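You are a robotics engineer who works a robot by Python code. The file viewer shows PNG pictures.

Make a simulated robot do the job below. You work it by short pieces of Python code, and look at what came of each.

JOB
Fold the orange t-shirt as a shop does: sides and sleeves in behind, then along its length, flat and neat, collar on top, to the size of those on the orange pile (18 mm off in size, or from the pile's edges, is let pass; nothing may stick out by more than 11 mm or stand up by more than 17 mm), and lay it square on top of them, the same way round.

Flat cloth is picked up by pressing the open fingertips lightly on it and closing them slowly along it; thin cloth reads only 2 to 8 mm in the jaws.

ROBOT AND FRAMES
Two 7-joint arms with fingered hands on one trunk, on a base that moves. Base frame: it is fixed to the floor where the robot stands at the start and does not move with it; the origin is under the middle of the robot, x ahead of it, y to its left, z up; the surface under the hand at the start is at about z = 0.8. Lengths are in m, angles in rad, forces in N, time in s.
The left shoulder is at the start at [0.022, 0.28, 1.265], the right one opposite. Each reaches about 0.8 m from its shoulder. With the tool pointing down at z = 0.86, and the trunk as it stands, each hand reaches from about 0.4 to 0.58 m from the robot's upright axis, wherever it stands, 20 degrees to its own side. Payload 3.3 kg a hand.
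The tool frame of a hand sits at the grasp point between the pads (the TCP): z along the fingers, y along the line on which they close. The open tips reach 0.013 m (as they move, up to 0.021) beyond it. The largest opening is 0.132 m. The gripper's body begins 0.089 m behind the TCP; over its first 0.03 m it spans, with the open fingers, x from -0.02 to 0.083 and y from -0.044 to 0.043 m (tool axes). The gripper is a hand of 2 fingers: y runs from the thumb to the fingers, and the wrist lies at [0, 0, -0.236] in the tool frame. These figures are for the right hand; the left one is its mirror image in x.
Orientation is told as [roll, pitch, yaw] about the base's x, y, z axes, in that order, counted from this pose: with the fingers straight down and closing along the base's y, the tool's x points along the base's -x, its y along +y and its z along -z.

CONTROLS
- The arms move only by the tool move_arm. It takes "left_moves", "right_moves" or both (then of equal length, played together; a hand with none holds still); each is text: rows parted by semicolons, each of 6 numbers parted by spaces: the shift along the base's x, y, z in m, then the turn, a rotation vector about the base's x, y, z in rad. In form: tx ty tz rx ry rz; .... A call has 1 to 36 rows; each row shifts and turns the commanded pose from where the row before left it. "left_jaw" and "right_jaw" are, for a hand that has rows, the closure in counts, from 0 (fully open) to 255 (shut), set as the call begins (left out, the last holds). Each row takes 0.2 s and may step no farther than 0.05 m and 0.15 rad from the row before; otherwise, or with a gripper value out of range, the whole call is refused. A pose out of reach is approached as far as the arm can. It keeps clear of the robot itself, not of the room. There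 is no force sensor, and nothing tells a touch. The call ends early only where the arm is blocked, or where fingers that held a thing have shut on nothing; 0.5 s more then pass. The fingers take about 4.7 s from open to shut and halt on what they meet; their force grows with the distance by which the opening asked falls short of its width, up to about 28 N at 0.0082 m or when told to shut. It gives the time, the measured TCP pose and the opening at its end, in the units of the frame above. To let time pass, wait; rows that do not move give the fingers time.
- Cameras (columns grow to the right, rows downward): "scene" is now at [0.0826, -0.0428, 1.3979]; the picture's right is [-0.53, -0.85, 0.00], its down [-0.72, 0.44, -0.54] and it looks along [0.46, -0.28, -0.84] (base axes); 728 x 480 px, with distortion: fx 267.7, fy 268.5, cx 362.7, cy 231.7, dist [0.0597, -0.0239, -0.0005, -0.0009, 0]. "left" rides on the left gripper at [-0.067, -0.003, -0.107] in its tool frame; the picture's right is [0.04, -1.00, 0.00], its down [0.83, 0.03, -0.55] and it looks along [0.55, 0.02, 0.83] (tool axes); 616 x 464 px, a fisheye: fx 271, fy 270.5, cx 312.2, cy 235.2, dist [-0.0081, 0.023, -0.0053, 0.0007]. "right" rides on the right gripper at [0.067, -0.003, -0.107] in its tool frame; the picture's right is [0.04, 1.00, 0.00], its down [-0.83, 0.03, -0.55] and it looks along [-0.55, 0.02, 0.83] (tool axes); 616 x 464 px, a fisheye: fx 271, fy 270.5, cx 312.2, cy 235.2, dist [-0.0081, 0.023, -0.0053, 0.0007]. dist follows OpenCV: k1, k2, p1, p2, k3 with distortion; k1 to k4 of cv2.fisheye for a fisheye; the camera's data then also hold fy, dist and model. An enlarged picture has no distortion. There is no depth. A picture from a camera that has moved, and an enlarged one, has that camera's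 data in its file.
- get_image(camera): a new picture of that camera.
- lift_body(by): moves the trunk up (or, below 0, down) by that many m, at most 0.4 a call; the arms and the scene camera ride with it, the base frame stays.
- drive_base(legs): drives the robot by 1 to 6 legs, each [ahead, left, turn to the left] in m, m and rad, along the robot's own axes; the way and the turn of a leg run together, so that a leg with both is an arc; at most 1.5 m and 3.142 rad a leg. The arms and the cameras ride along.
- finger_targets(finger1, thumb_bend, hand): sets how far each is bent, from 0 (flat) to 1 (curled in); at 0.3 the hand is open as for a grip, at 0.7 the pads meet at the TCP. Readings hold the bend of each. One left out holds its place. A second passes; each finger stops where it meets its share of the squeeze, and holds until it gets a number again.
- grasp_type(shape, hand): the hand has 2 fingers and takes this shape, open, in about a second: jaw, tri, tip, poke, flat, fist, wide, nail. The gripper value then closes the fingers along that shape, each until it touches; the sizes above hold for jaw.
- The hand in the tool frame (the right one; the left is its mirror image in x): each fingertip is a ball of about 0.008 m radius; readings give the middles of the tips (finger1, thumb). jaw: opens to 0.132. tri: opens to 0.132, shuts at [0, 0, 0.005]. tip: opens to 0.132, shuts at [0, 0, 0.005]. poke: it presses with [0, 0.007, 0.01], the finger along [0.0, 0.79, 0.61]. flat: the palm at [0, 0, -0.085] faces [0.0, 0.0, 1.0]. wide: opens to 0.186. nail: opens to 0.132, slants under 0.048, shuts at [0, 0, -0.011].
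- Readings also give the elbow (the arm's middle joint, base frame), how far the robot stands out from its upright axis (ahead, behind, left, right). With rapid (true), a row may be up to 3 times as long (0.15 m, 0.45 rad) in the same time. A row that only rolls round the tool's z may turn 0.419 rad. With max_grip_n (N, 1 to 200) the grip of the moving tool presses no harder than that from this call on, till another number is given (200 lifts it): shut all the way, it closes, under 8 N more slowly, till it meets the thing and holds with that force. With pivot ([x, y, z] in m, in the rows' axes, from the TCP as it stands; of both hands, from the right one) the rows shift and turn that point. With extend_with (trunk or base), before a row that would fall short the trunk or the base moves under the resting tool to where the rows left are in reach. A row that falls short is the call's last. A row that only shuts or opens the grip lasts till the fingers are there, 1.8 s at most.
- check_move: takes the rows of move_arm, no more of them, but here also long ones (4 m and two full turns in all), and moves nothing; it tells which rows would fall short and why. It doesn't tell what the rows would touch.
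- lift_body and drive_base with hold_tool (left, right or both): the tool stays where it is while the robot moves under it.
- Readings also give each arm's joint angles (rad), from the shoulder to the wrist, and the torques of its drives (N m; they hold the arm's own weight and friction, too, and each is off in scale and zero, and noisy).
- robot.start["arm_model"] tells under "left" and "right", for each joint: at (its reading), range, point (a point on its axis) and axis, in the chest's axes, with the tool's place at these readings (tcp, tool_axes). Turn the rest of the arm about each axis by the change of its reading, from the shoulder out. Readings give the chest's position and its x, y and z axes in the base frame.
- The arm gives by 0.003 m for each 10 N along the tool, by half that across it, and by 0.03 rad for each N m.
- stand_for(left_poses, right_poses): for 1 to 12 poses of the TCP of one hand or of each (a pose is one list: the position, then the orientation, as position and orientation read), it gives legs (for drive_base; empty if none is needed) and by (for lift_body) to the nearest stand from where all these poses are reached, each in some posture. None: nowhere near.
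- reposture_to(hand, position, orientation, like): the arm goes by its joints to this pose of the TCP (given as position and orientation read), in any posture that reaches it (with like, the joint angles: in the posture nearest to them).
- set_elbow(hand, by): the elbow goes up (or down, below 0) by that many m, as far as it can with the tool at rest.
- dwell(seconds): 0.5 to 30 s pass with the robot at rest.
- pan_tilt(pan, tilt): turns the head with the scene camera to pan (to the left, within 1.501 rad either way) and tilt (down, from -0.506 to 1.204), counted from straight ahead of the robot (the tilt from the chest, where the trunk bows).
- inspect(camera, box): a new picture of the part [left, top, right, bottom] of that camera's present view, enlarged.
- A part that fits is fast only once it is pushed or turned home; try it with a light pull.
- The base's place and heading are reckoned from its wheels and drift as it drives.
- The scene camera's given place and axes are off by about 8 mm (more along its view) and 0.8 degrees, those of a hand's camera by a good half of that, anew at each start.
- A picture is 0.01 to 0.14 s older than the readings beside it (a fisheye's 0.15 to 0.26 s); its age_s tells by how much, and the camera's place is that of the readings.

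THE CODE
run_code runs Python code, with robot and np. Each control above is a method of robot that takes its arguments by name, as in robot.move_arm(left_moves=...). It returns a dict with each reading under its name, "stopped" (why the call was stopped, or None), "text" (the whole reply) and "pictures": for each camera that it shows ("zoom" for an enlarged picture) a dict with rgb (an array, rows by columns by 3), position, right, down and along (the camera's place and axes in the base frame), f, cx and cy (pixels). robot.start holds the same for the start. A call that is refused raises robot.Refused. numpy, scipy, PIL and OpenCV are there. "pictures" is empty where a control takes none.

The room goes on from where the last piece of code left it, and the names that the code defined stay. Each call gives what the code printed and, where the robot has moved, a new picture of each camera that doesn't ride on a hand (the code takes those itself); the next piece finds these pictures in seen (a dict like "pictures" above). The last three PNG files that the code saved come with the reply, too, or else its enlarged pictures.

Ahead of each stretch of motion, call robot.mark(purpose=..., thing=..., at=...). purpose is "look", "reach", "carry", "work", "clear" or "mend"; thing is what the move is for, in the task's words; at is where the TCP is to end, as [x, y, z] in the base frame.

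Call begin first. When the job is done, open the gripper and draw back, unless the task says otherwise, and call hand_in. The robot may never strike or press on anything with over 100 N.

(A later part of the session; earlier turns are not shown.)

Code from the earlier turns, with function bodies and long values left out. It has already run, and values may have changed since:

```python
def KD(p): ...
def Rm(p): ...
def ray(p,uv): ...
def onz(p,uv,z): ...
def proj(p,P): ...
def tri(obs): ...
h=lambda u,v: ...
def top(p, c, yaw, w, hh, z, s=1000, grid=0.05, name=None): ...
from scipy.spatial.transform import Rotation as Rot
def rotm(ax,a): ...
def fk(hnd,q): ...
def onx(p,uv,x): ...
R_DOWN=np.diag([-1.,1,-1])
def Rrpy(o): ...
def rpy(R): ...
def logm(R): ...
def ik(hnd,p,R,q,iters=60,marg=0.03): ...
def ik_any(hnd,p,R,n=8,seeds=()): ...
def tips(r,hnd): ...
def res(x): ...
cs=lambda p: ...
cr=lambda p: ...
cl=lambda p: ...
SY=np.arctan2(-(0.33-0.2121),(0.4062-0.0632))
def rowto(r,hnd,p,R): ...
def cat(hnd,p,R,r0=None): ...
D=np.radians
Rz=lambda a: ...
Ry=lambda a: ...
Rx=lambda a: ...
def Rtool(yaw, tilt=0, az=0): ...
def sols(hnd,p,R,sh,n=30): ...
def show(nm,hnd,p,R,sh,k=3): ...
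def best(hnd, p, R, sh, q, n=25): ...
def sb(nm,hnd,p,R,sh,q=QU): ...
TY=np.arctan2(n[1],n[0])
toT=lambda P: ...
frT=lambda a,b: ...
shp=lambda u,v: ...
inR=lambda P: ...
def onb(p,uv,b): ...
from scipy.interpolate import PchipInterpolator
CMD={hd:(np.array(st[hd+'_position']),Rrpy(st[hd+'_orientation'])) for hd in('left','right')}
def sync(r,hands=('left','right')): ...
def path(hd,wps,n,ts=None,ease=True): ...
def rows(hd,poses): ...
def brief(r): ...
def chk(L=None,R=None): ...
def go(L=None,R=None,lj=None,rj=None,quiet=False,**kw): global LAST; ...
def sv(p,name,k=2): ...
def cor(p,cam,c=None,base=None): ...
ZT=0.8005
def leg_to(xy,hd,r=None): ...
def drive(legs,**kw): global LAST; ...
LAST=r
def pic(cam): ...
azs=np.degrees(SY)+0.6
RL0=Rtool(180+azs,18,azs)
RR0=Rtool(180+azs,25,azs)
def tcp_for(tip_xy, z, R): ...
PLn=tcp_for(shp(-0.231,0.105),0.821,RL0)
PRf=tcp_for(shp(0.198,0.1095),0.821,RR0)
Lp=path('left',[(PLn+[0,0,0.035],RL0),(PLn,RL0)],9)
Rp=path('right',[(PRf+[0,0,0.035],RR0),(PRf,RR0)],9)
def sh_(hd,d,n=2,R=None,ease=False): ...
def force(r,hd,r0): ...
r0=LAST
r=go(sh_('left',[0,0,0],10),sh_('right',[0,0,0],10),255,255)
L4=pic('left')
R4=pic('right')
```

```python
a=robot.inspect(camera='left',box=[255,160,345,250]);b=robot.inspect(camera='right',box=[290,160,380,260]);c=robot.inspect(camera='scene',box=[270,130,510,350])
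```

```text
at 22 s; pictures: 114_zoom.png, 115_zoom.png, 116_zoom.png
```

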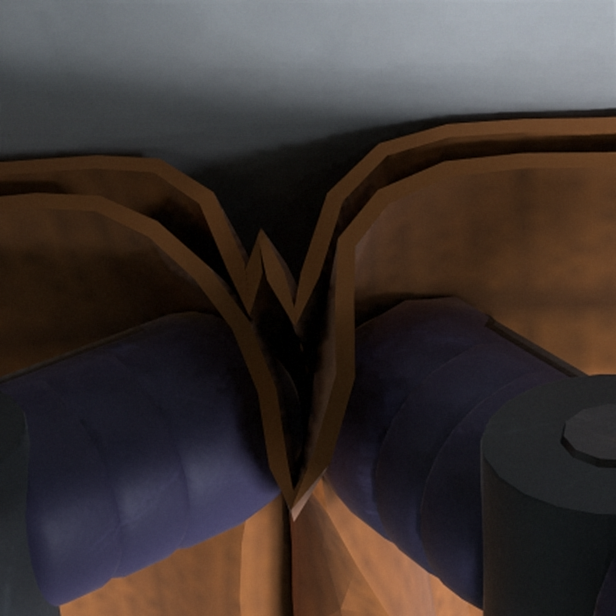

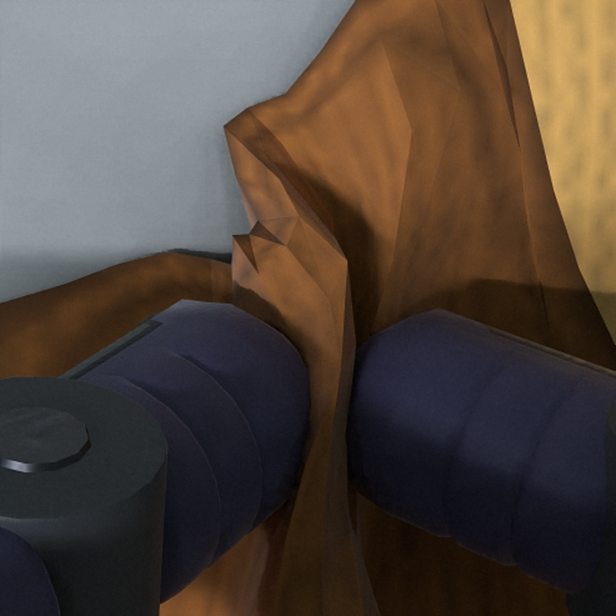

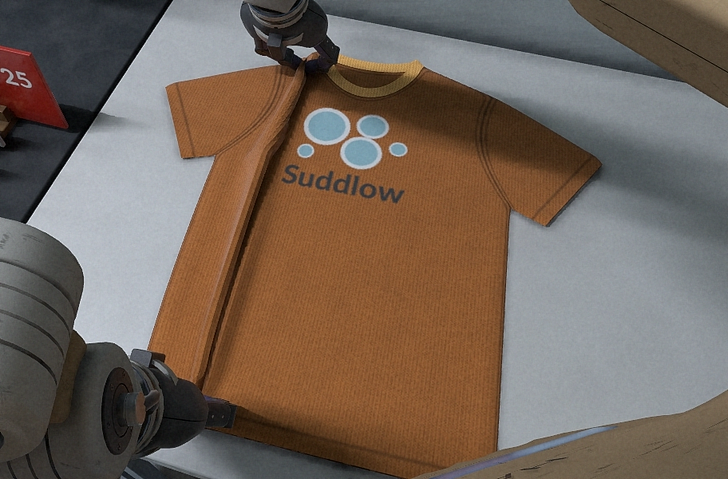

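```python
robot.mark(purpose='work',thing='orange t-shirt: fold the left side and sleeve in behind',at=[0.52,-0.28,0.82])
r=go(sh_('left',[0,0,0.07],7,ease=True),sh_('right',[0,0,0.07],7,ease=True))
print(force(r,'left',r0),force(r,'right',r0))
L4=pic('left');R4=pic('right');sv(L4,'L.png');sv(R4,'R.png')
```

```text
t 24.3 stopped None base [0.0638, -0.2356, 0.451] chest [0.0731, -0.232, 1.2037]
  left [0.322, -0.1408, 0.8838] T [ 0.3514 -0.0027] err [ 0.0003  0.0003 -0.0007] 0.004 gap 0.0068 
     q [1.738, -0.188, -1.803, 2.021, -1.234, -0.3, 1.421] tau [11.08, -0.38, 6.43, -0.46, -0.11, -0.07, 0.11] 
     tips [[0.0001, 0.0173, 0.0043], [-0.0004, -0.0004, 0.003]] [0.66, 0.7]
  right [0.7287, -0.2765, 0.8836] T [0.7787 0.0327] err [ 0.0004 -0.0004 -0.0009] 0.005 gap 0.0092 
     q [1.688, 0.232, -2.07, 0.909, -1.203, -0.075, -1.648] tau [17.58, -0.15, 3.18, -1.41, 0.0, -0.47, 0.02] 
     tips [[0.0006, 0.0179, 0.0033], [0.0004, 0.0004, 0.0025]] [0.65, 0.7]
[-1.035   0.2725  2.5475] [ 0.3793 -0.1076 -1.0073]
at 24 s; pictures: scene, L.png, R.png
```

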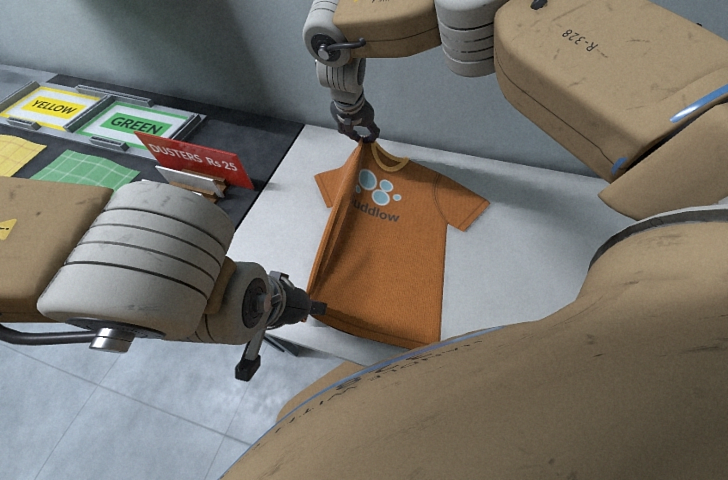

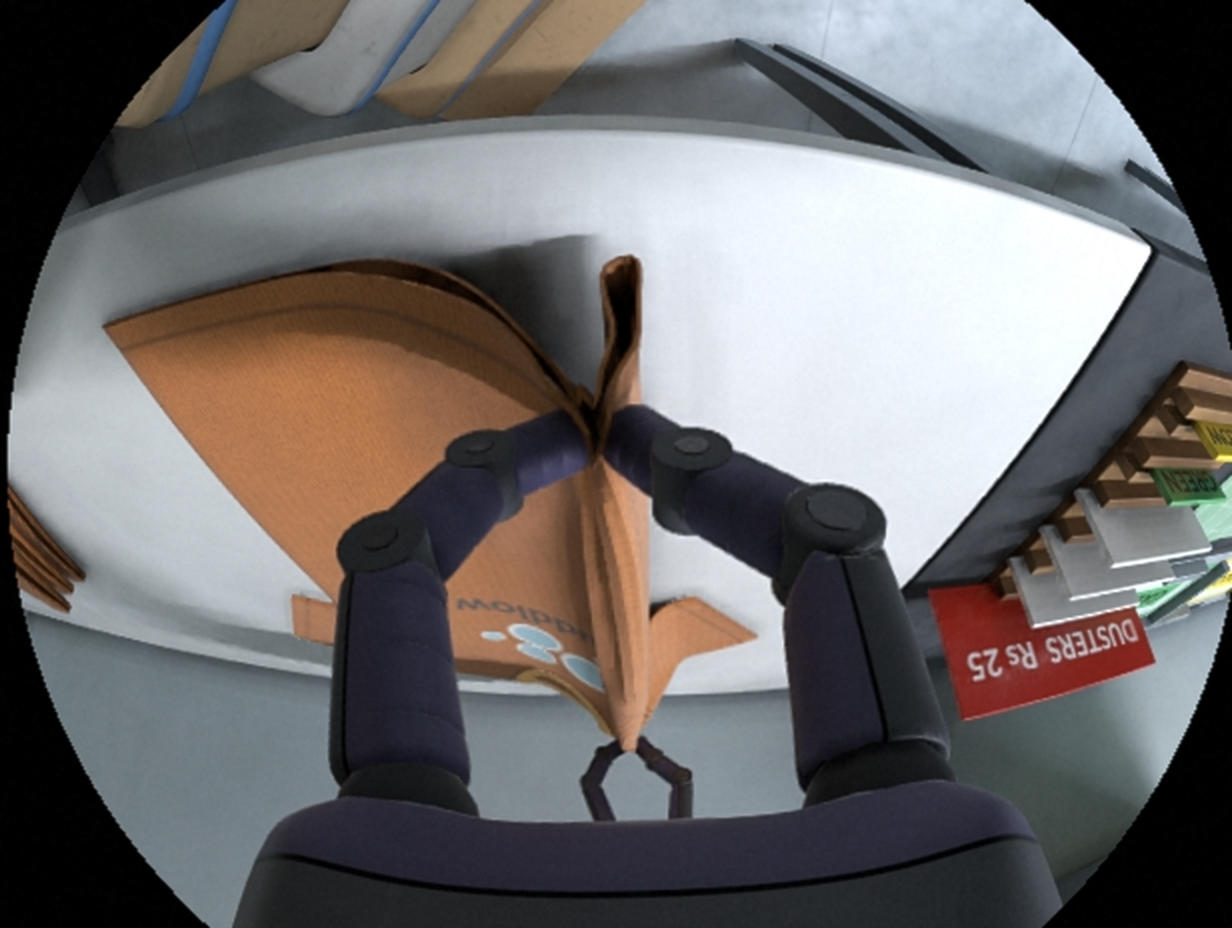

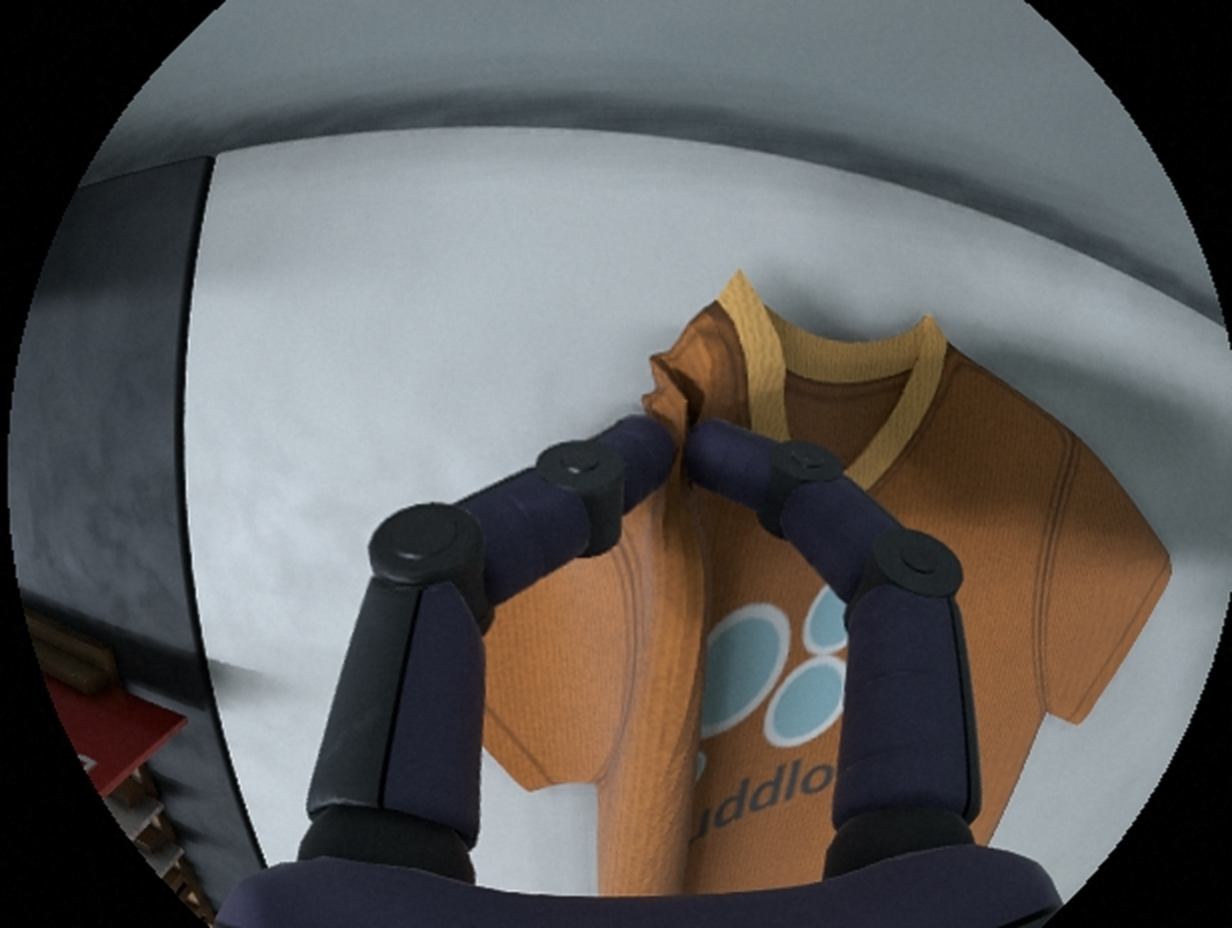

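```python
def grip_pt(hd,r=None): return np.mean((r or LAST)[hd+'_fingertips'],0)
GP={hd:grip_pt(hd) for hd in('left','right')}
def pin(hd): return CMD[hd][0]+CMD[hd][1]@GP[hd]
def Rbar(phi,tilt,lean): return Rz(D(phi))@Rx(D(lean))@Ry(-D(tilt))@Rz(np.pi)@R_DOWN
def bar_now():
    a,b=pin('left'),pin('right');d=b-a;phi=np.degrees(np.arctan2(d[1],d[0]));o=[]
    for hd in('left','right'):
        z=Rz(-D(phi))@CMD[hd][1][:,2];o.append((np.degrees(np.arcsin(z[0])),np.degrees(np.arctan2(z[1],-z[2]))))
    return np.r_[(a+b)/2,phi,np.hypot(*d[:2]),o[0][0],o[1][0],o[0][1],o[1][1]]
def bar_path(wps,n,ts=None,ease=True):
    # waypoint: x,y,z,phi,length,tiltL,tiltR,leanL,leanR (base frame)
    b0=bar_now();W=np.array([b0]+list(wps),float)
    ts=np.linspace(0,1,len(W)) if ts is None else np.r_[0,ts]/ts[-1]
    s=np.arange(1,n+1)/n
    if ease:s=0.55*s+0.45*(3*s**2-2*s**3)
    s=np.clip(s,0,1)
    V=PchipInterpolator(ts,W)(s) if len(W)>2 else W[0]+s[:,None]*(W[1]-W[0])
    out={'left':[],'right':[]}
    for hd,sg,i in(('left',-1,0),('right',1,1)):
        dR=logm(Rbar(b0[3],b0[5+i],b0[7+i]).T@CMD[hd][1]);dz=pin(hd)[2]-b0[2]
        for v,si in zip(V,s):
            R=Rbar(v[3],v[5+i],v[7+i])@Rot.from_rotvec(dR*(1-si)).as_matrix()
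            p=v[:3]+sg*v[4]/2*np.array([np.cos(D(v[3])),np.sin(D(v[3])),0])+[0,0,dz*(1-si)]
            out[hd].append((p-R@GP[hd],R))
    return out['left'],out['right']
def rob(x,y,r=None):
    X,Y,t=(r or LAST)['robot x, y, heading'];return np.array([X,Y])+rotm([0,0,1],t)[:2,:2]@[x,y]
def inrob(P,r=None):
    X,Y,t=(r or LAST)['robot x, y, heading'];return rotm([0,0,1],-t)[:2,:2]@(np.array(P)[:2]-[X,Y])
hdg=lambda:np.degrees(LAST['robot x, y, heading'][2])
b0=bar_now();print(b0,inrob(b0[:2]),b0[3]-hdg());LB=b0[4]
H=hdg()
Lp,Rp=bar_path([[*rob(0.425,-0.165),1.03,b0[3]-2,LB,18,22,3,3],[*rob(0.40,-0.125),1.15,H-58,LB,15,15,10,10],[*rob(0.30,-0.03),1.185,H-90,LB,8,8,18,18]],30,ts=[0.33,0.62,1])
chk(Lp,Rp)
for hd,P in(('left',Lp),('right',Rp)):
    q=np.array(LAST[hd+'_joint angles'])
    for p,R in P[4::5]:
        q=sb('',hd,[*inrob(p),p[2]],Rz(-D(H))@R,1.204,q)
```

```text
[  0.5235  -0.2174   0.8815 -18.4619   0.4291  18.      25.       0.03
   0.0431] [ 0.4217 -0.184 ] -44.302345379569104
every row is in reach
left fingertips at the last pose, as now bent (base frame): [[0.247, 0.058, 1.182], [0.261, 0.065, 1.188]]
right fingertips at the last pose, as now bent (base frame): [[0.433, -0.329, 1.182], [0.448, -0.322, 1.188]]
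 left 0.24 [ 2.02 -0.16 -1.84  2.05 -1.04 -0.07  1.44] [0.27 0.21 1.32]
 left 0.33 [ 2.31 -0.07 -1.79  2.09 -0.94  0.19  1.43] [0.23 0.24 1.4 ]
 left 0.42 [ 2.54  0.1  -1.72  2.05 -0.99  0.5   1.21] [0.18 0.28 1.44]
 left 0.32 [ 2.65  0.27 -1.72  2.05 -1.1   0.66  0.83] [0.16 0.33 1.46]
 left 0.26 [ 2.71  0.45 -1.77  2.11 -1.17  0.72  0.42] [0.14 0.39 1.45]
 left 0.23 [ 2.73  0.59 -1.81  2.14 -1.22  0.72  0.08] [0.12 0.42 1.44]
 right 0.27 [ 1.8   0.17 -2.22  0.85 -1.2   0.14 -1.64] [ 0.3  -0.3   1.26]
 right 0.21 [ 1.97  0.14 -2.3   0.84 -1.25  0.35 -1.65] [ 0.29 -0.3   1.3 ]
 right 0.15 [ 2.21  0.12 -2.42  0.88 -1.3   0.64 -1.57] [ 0.26 -0.29  1.36]
 right 0.19 [ 2.49  0.26 -2.37  1.28 -1.28  0.68 -1.19] [ 0.21 -0.33  1.42]
 right 0.21 [ 2.76  0.4  -2.28  1.79 -1.24  0.68 -0.6 ] [ 0.14 -0.37  1.46]
 right 0.10 [ 2.87  0.47 -2.    2.13 -1.34  0.76 -0.06] [ 0.1  -0.39  1.46]
at 24 s; pictures: scene
```

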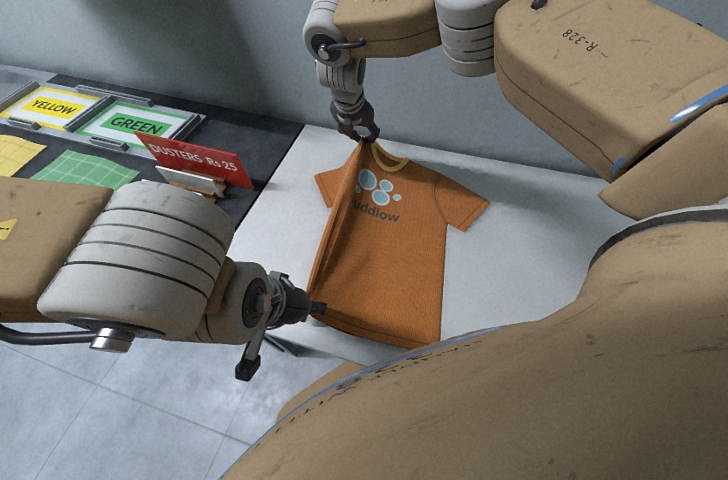

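```python
r=go(Lp,Rp)
L4=pic('left');R4=pic('right');sv(L4,'L.png');sv(R4,'R.png')
```

```text
t 31.7 stopped None base [0.0637, -0.2356, 0.451] chest [0.0704, -0.2318, 1.2038]
  left [0.26, 0.0645, 1.1903] T [0.2136 0.1616] err [ 0.0006 -0.0001 -0.0008] 0.002 gap 0.0064 
     q [2.698, 0.618, -1.669, 2.175, -1.323, 0.728, 0.103] tau [7.82, -2.39, 4.56, -3.78, 0.16, -0.15, 0.03] 
     tips [[0.0004, 0.0156, 0.0031], [-0.0004, -0.0004, 0.003]] [0.66, 0.7]
  right [0.4472, -0.3214, 1.1906] T [ 0.5376 -0.1194] err [ 0.0001 -0.0007  0.0001] 0.008 gap 0.0084 
     q [2.887, 0.476, -1.936, 2.15, -1.379, 0.787, -0.047] tau [6.33, -1.99, 2.2, -3.61, -0.34, -0.28, 0.03] 
     tips [[0.0006, 0.0179, 0.0033], [0.0004, 0.0004, 0.0025]] [0.65, 0.7]
at 32 s; pictures: scene, L.png, R.png
```

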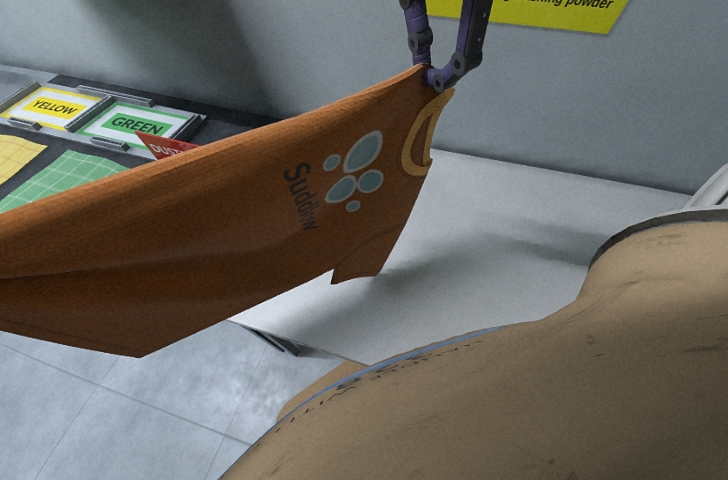

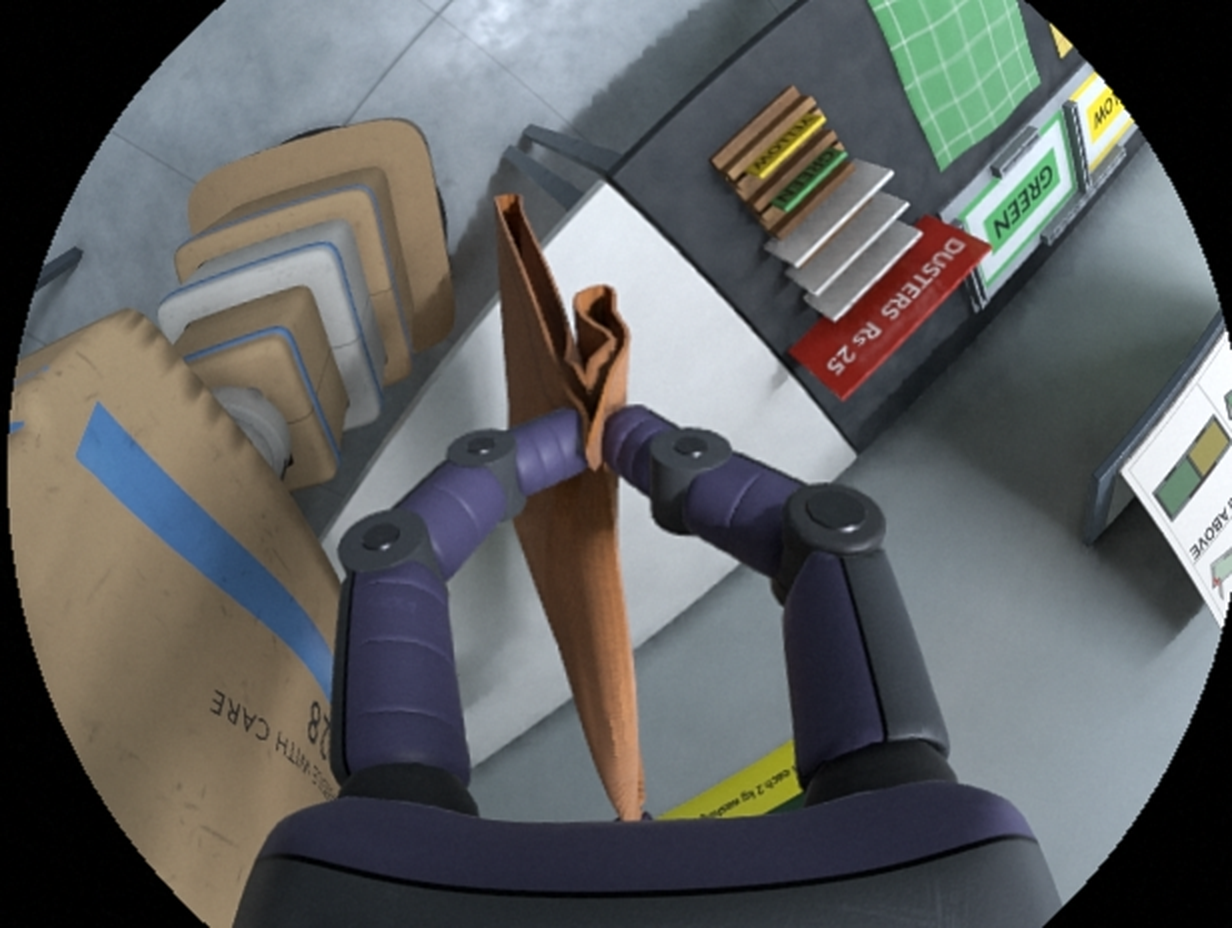

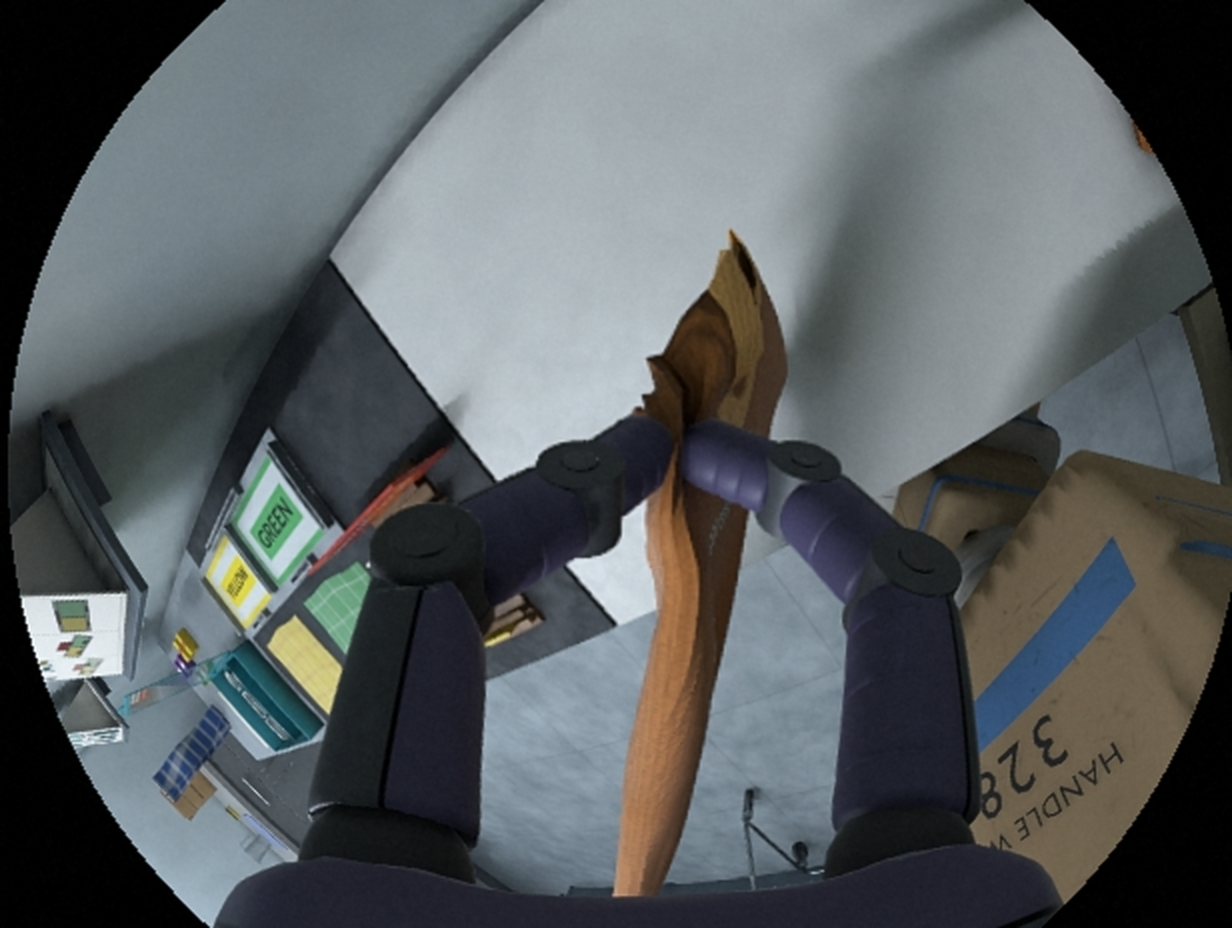

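```python
a=robot.inspect(camera='left',box=[225,85,355,245]);ZH=a['pictures']['zoom'];ZH['B']=Rm(L4)
b=robot.inspect(camera='left',box=[265,135,335,240])
```

```text
at 33 s; pictures: 127_zoom.png, 128_zoom.png
```

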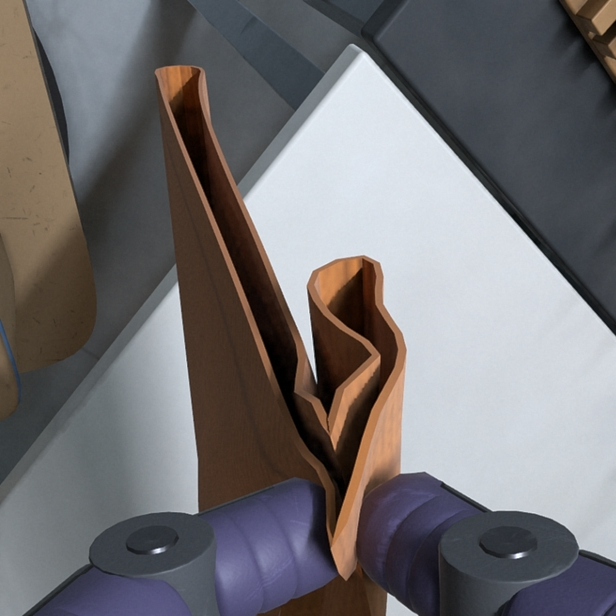

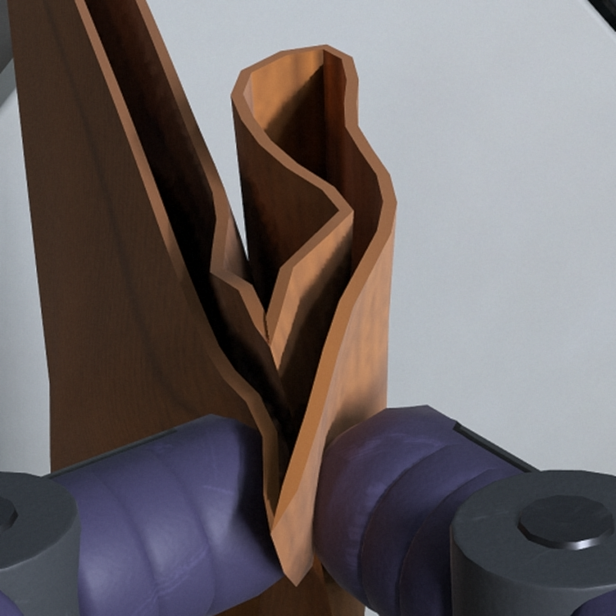

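```python
lg=leg_to(frT(-0.015,-0.19),TY+D(0.5));print(lg)
r=drive([lg])
L4=pic('left');R4=pic('right');S4=pic('scene');sv(L4,'L.png');sv(R4,'R.png')
```

```text
[-0.15497220674029077, 0.0731843218719821, -0.8468732693182461]
t 35.3 stopped None base [-0.0879, -0.1682, -0.404] chest [-0.0814, -0.1716, 1.2038]
  left [0.2669, -0.1191, 1.1903] T [ 0.2922 -0.0044] err [0. 0. 0.] 0.000 gap 0.0064 
     q [2.698, 0.62, -1.67, 2.173, -1.325, 0.728, 0.101] tau [8.56, -2.02, 5.2, -3.76, 0.15, -0.09, 0.08] 
     tips [[0.0001, 0.0163, 0.0034], [-0.0004, -0.0004, 0.003]] [0.66, 0.7]
  right [0.1002, -0.5147, 1.1897] T [ 0.2947 -0.4337] err [0. 0. 0.] 0.000 gap 0.0084 
     q [2.883, 0.475, -1.937, 2.149, -1.377, 0.784, -0.047] tau [6.63, -1.36, 2.19, -3.54, -0.37, -0.22, 0.07] 
     tips [[0.0006, 0.0179, 0.0033], [0.0004, 0.0004, 0.0025]] [0.65, 0.7]
base T [-0.0146 -0.1892] 0.03437263069603113
at 35 s; pictures: scene, L.png, R.png
```

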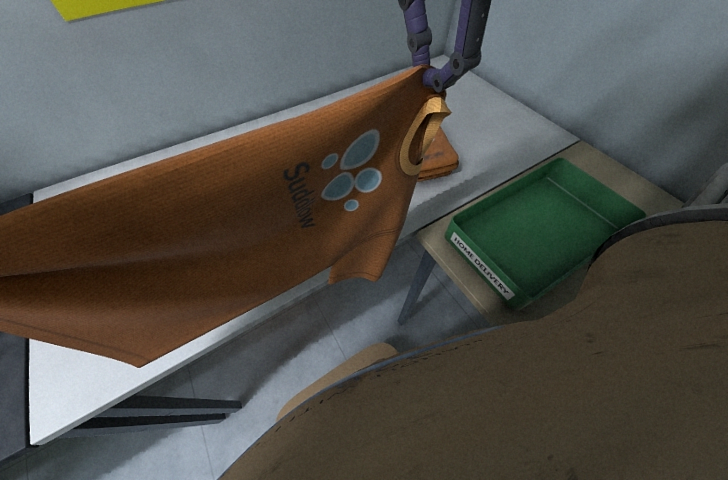

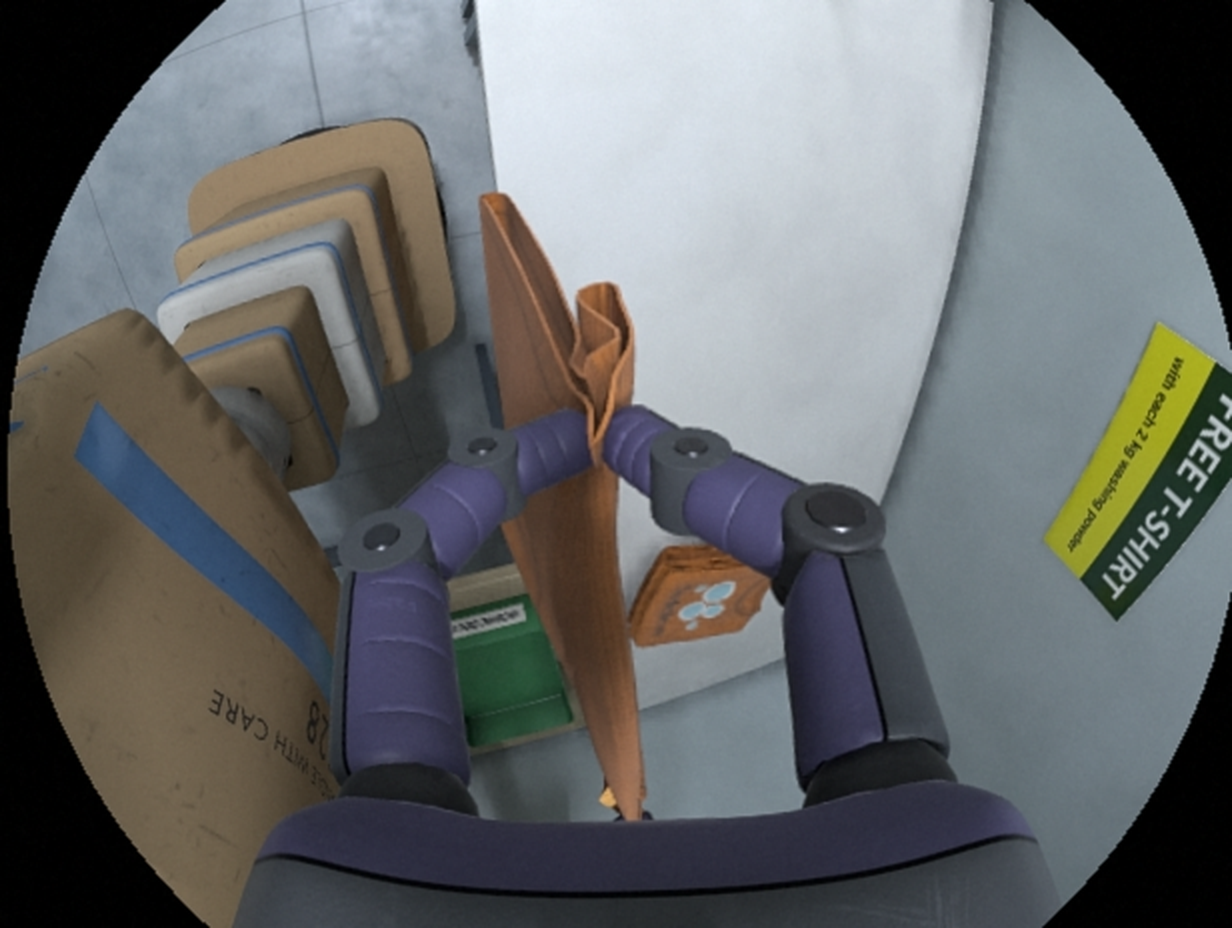

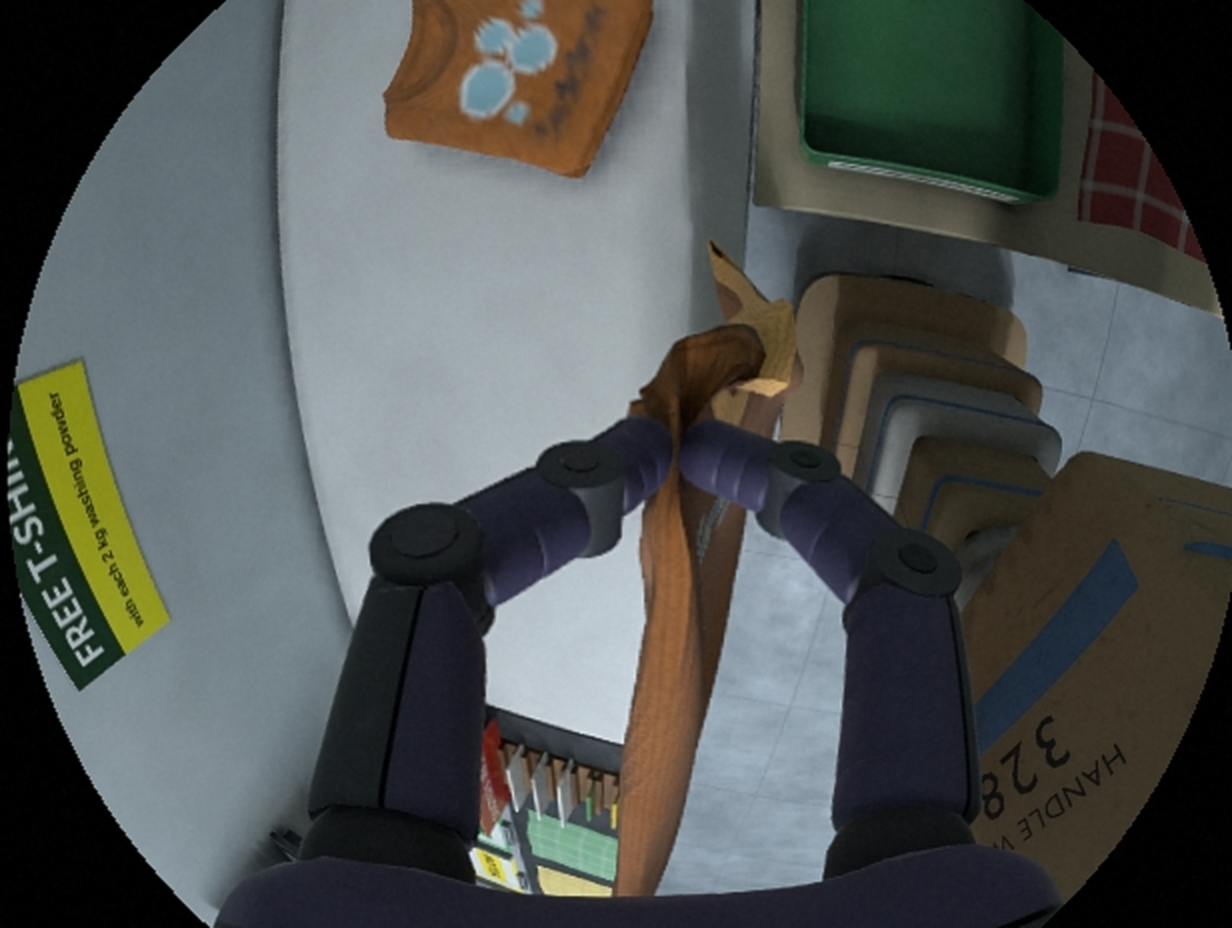

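```python
print('edge',toT(onz(L4,[h(478,10),h(494,180)],ZT)),toT(onz(R4,[h(756,20),h(747,260)],ZT)),toT(onz(S4,[(36,444),(250,325),(578,142)],ZT)))
print('pile',toT(onz(R4,[h(387,135),h(583,177),h(653,10)],0.853)))
b=robot.inspect(camera='left',box=[265,135,335,240]);b=robot.inspect(camera='right',box=[305,115,405,260]);b=robot.inspect(camera='scene',box=[380,50,470,190])
```

```text
edge [[ 0.3021  0.1476]
 [ 0.3004 -0.0041]] [[ 0.3053 -0.6953]
 [ 0.3013 -0.466 ]] [[ 0.2986  0.224 ]
 [ 0.2997 -0.1141]
 [ 0.3044 -1.0949]]
pile [[ 0.6544 -0.5915]
 [ 0.4389 -0.5307]
 [ 0.385  -0.6825]]
at 37 s; pictures: 134_zoom.png, 135_zoom.png, 136_zoom.png
```

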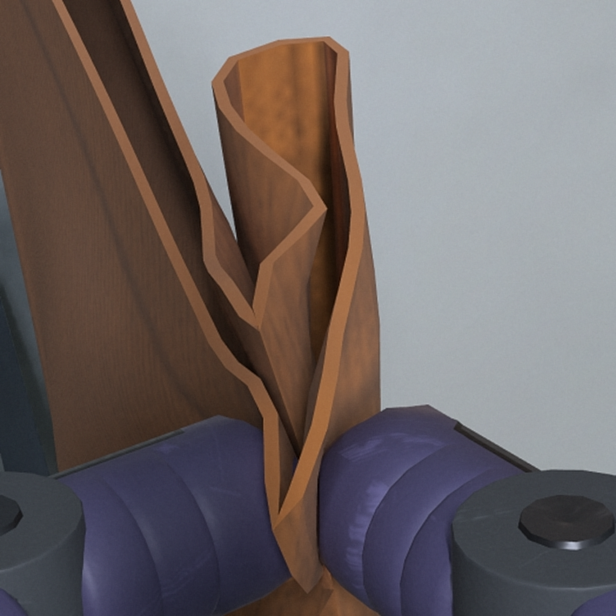

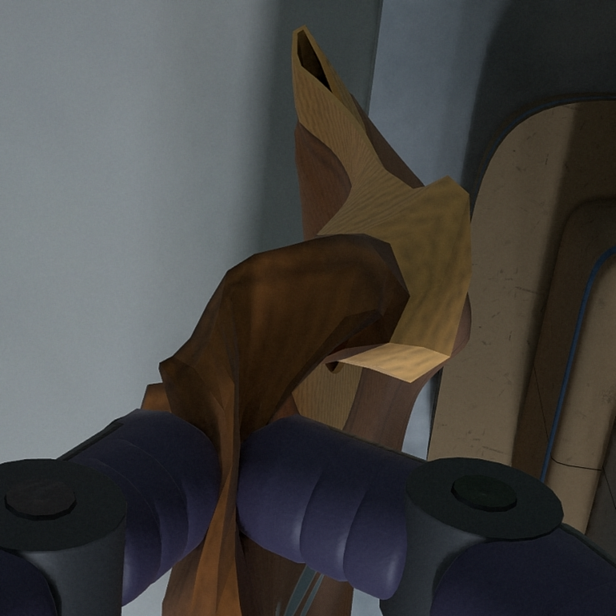

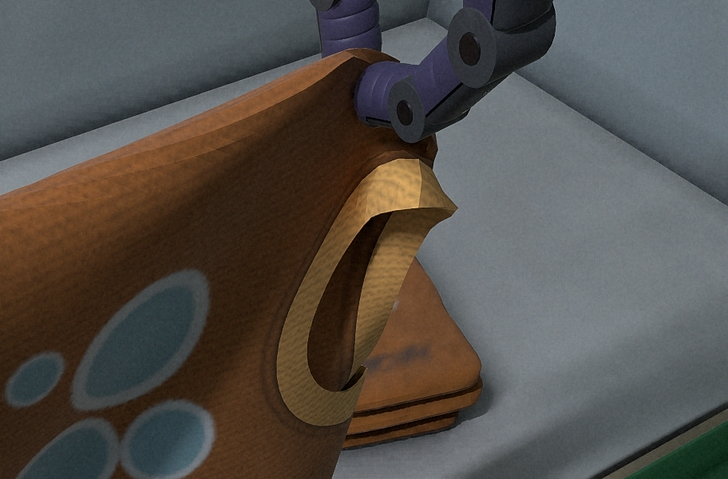

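```python
TYd=np.degrees(TY)
def W(a,b,z,tl=4,tr=4,ln=0,dphi=0,L=None): return [*frT(a,b),z,TYd-90+dphi,L or LB,tl,tr,ln,ln]
b0=bar_now();print(b0,toT(b0[:2]))
Lp,Rp=bar_path([W(0.274,-0.22,1.10,8,8,12),W(0.278,-0.22,0.988,8,8,5)],11)
if chk(Lp,Rp):
    r=go(Lp,Rp,quiet=True)
    if not r['stopped']:
        r=drive([leg_to(frT(0.153,-0.19),TY)])
L4=pic('left');R4=pic('right');sv(L4,'L.png');sv(R4,'R.png')
```

```text
[   0.1765   -0.3146    1.1843 -112.9768    0.4299    7.8935    8.2927
   17.8286   17.5315] [ 0.2861 -0.2197]
every row is in reach
left fingertips at the last pose, as now bent (base frame): [[0.247, -0.111, 0.988], [0.261, -0.117, 0.99]]
right fingertips at the last pose, as now bent (base frame): [[0.076, -0.504, 0.987], [0.091, -0.511, 0.99]]
t 41.8 stopped None base [0.0642, -0.2353, -0.407] chest [0.0744, -0.2391, 1.2044]
  left [0.4154, -0.1846, 0.9921] T [ 0.4545 -0.0062] err [0. 0. 0.] 0.000 gap 0.0064 
     q [2.189, 0.613, -1.874, 2.382, -1.127, 0.251, 0.222] tau [10.95, -2.19, 5.75, -1.67, 0.08, 0.01, 0.12] 
     tips [[0.0001, 0.0163, 0.0034], [-0.0004, -0.0004, 0.003]] [0.66, 0.7]
  right [0.247, -0.5786, 0.9916] T [ 0.4548 -0.4347] err [0. 0. 0.] 0.000 gap 0.0084 
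     q [2.358, 0.449, -2.089, 2.372, -1.148, 0.318, 0.234] tau [9.54, -1.76, 3.4, -1.43, -0.39, -0.05, 0.06] 
     tips [[0.0006, 0.0179, 0.0033], [0.0004, 0.0004, 0.0025]] [0.65, 0.7]
base T [ 0.1516 -0.191 ] -0.13751470784321282
at 42 s; pictures: scene, L.png, R.png
```

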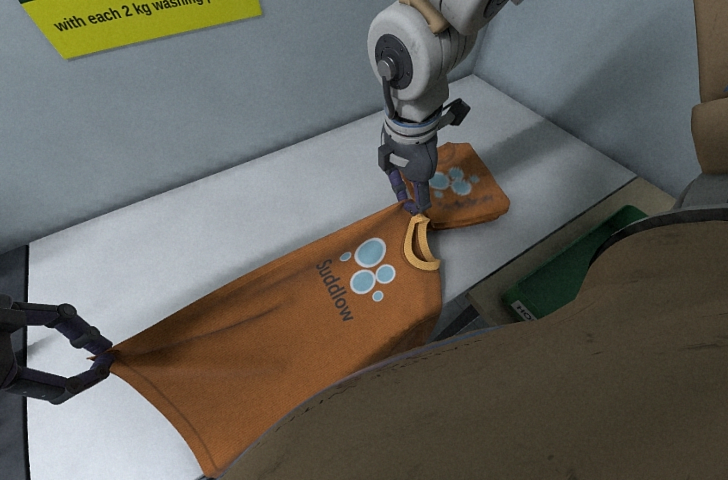

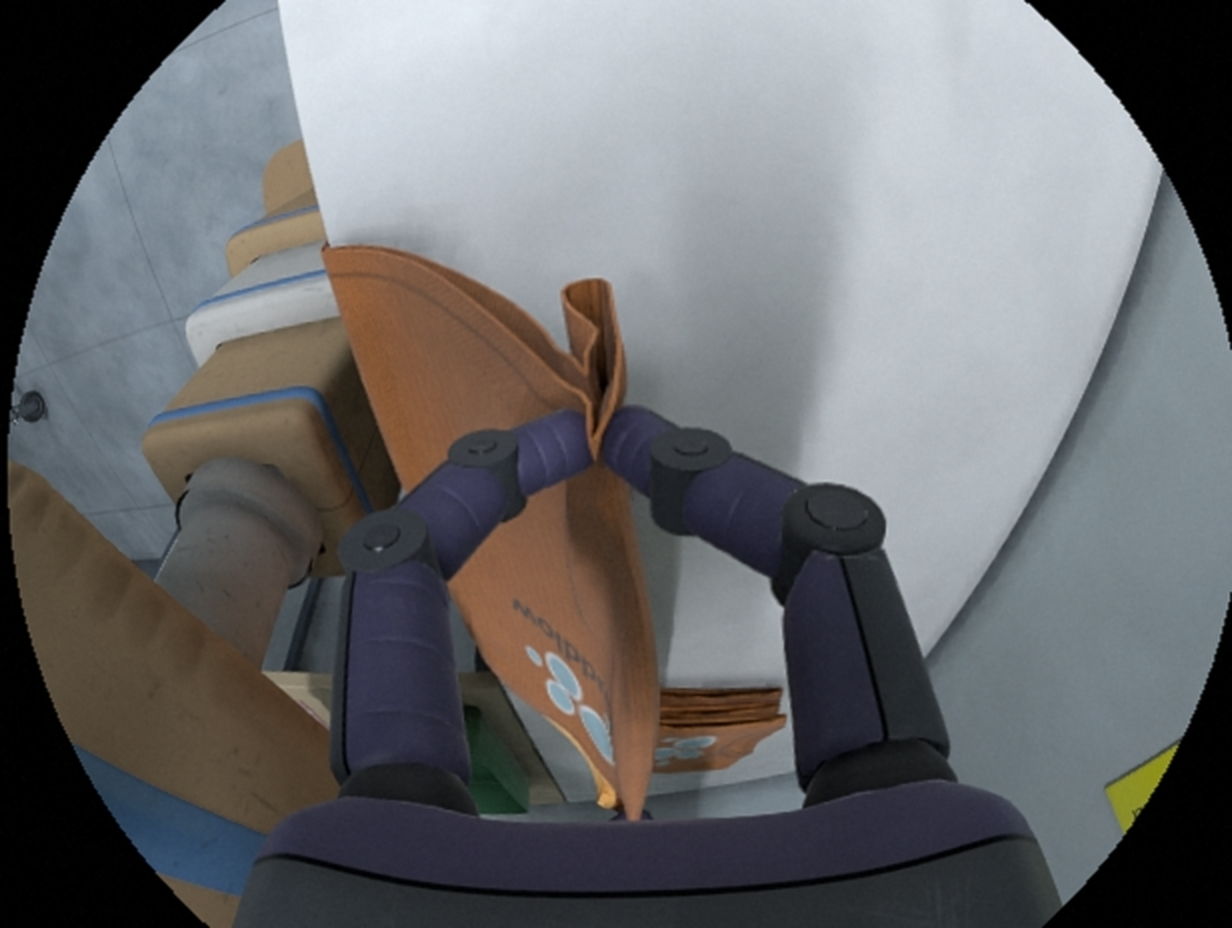

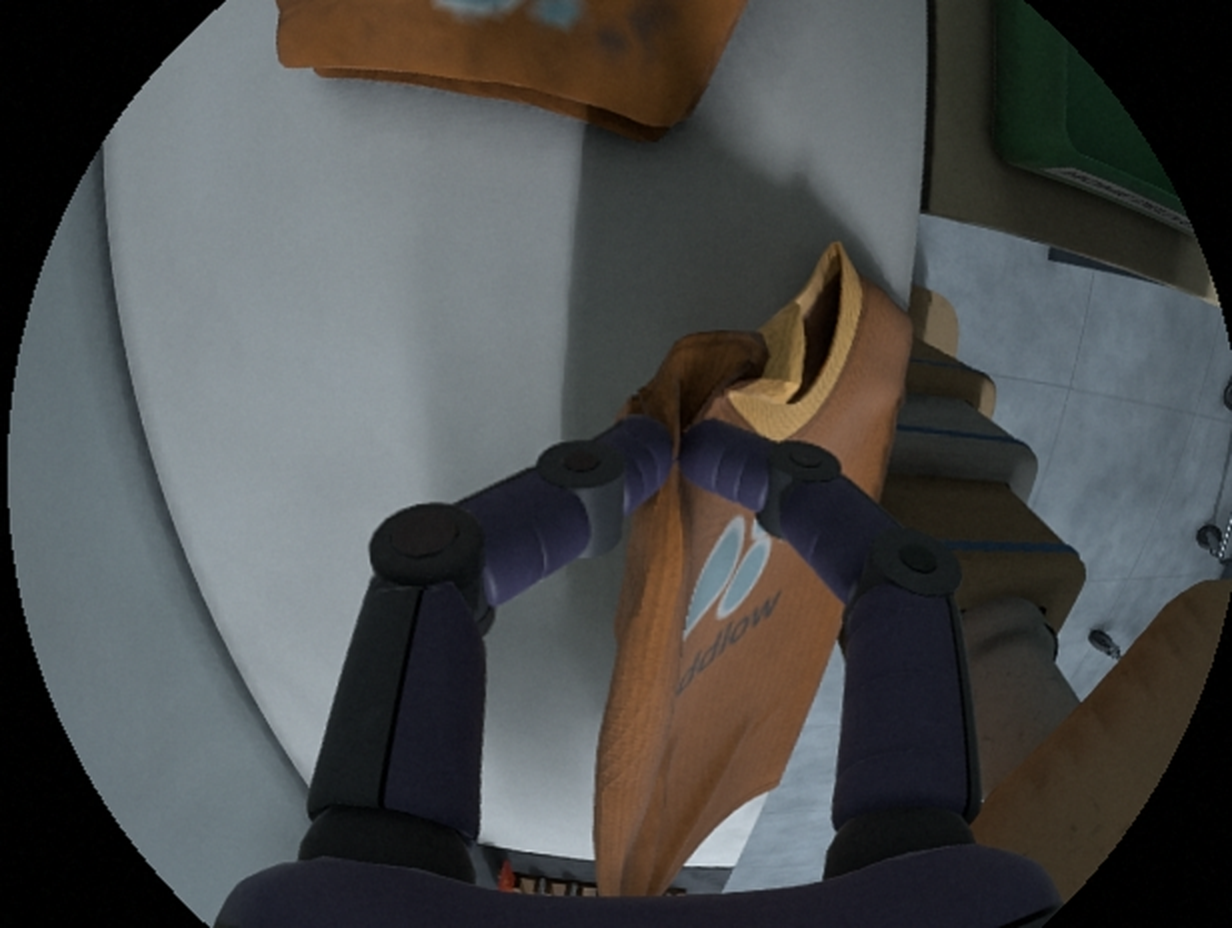

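```python
LB=0.431
Lp,Rp=bar_path([W(0.515,-0.22,ZT+0.115,6,6,3),W(0.565,-0.22,ZT+0.062,5,5,0),W(0.60,-0.22,ZT+0.046,4,4,-2)],15,ts=[0.47,0.8,1])
if chk(Lp,Rp): r=go(Lp,Rp)
L4=pic('left');R4=pic('right');sv(L4,'L.png');sv(R4,'R.png')
```

```text
every row is in reach
left fingertips at the last pose, as now bent (base frame): [[0.543, -0.237, 0.847], [0.557, -0.243, 0.847]]
right fingertips at the last pose, as now bent (base frame): [[0.372, -0.632, 0.846], [0.388, -0.639, 0.847]]
t 46.9 stopped None base [0.0639, -0.2352, -0.407] chest [0.0753, -0.2398, 1.2051]
  left [0.5569, -0.2442, 0.8497] T [ 0.6081 -0.0053] err [-0.0008 -0.0006 -0.0002] 0.004 gap 0.0064 
     q [1.756, 0.251, -2.14, 1.325, -1.037, 0.332, -0.457] tau [16.23, -0.45, 5.62, -1.26, 0.01, 0.01, 0.11] 
     tips [[0.0001, 0.0163, 0.0034], [-0.0004, -0.0004, 0.003]] [0.66, 0.7]
  right [0.3884, -0.6392, 0.849] T [ 0.6087 -0.4347] err [-0.0005  0.0003 -0.    ] 0.007 gap 0.0084 
     q [1.766, 0.274, -2.176, 1.312, -1.141, 0.283, -0.529] tau [15.83, -1.13, 3.64, -1.3, -0.18, -0.12, 0.01] 
     tips [[0.0006, 0.0179, 0.0033], [0.0004, 0.0004, 0.0025]] [0.65, 0.7]
at 47 s; pictures: scene, L.png, R.png
```

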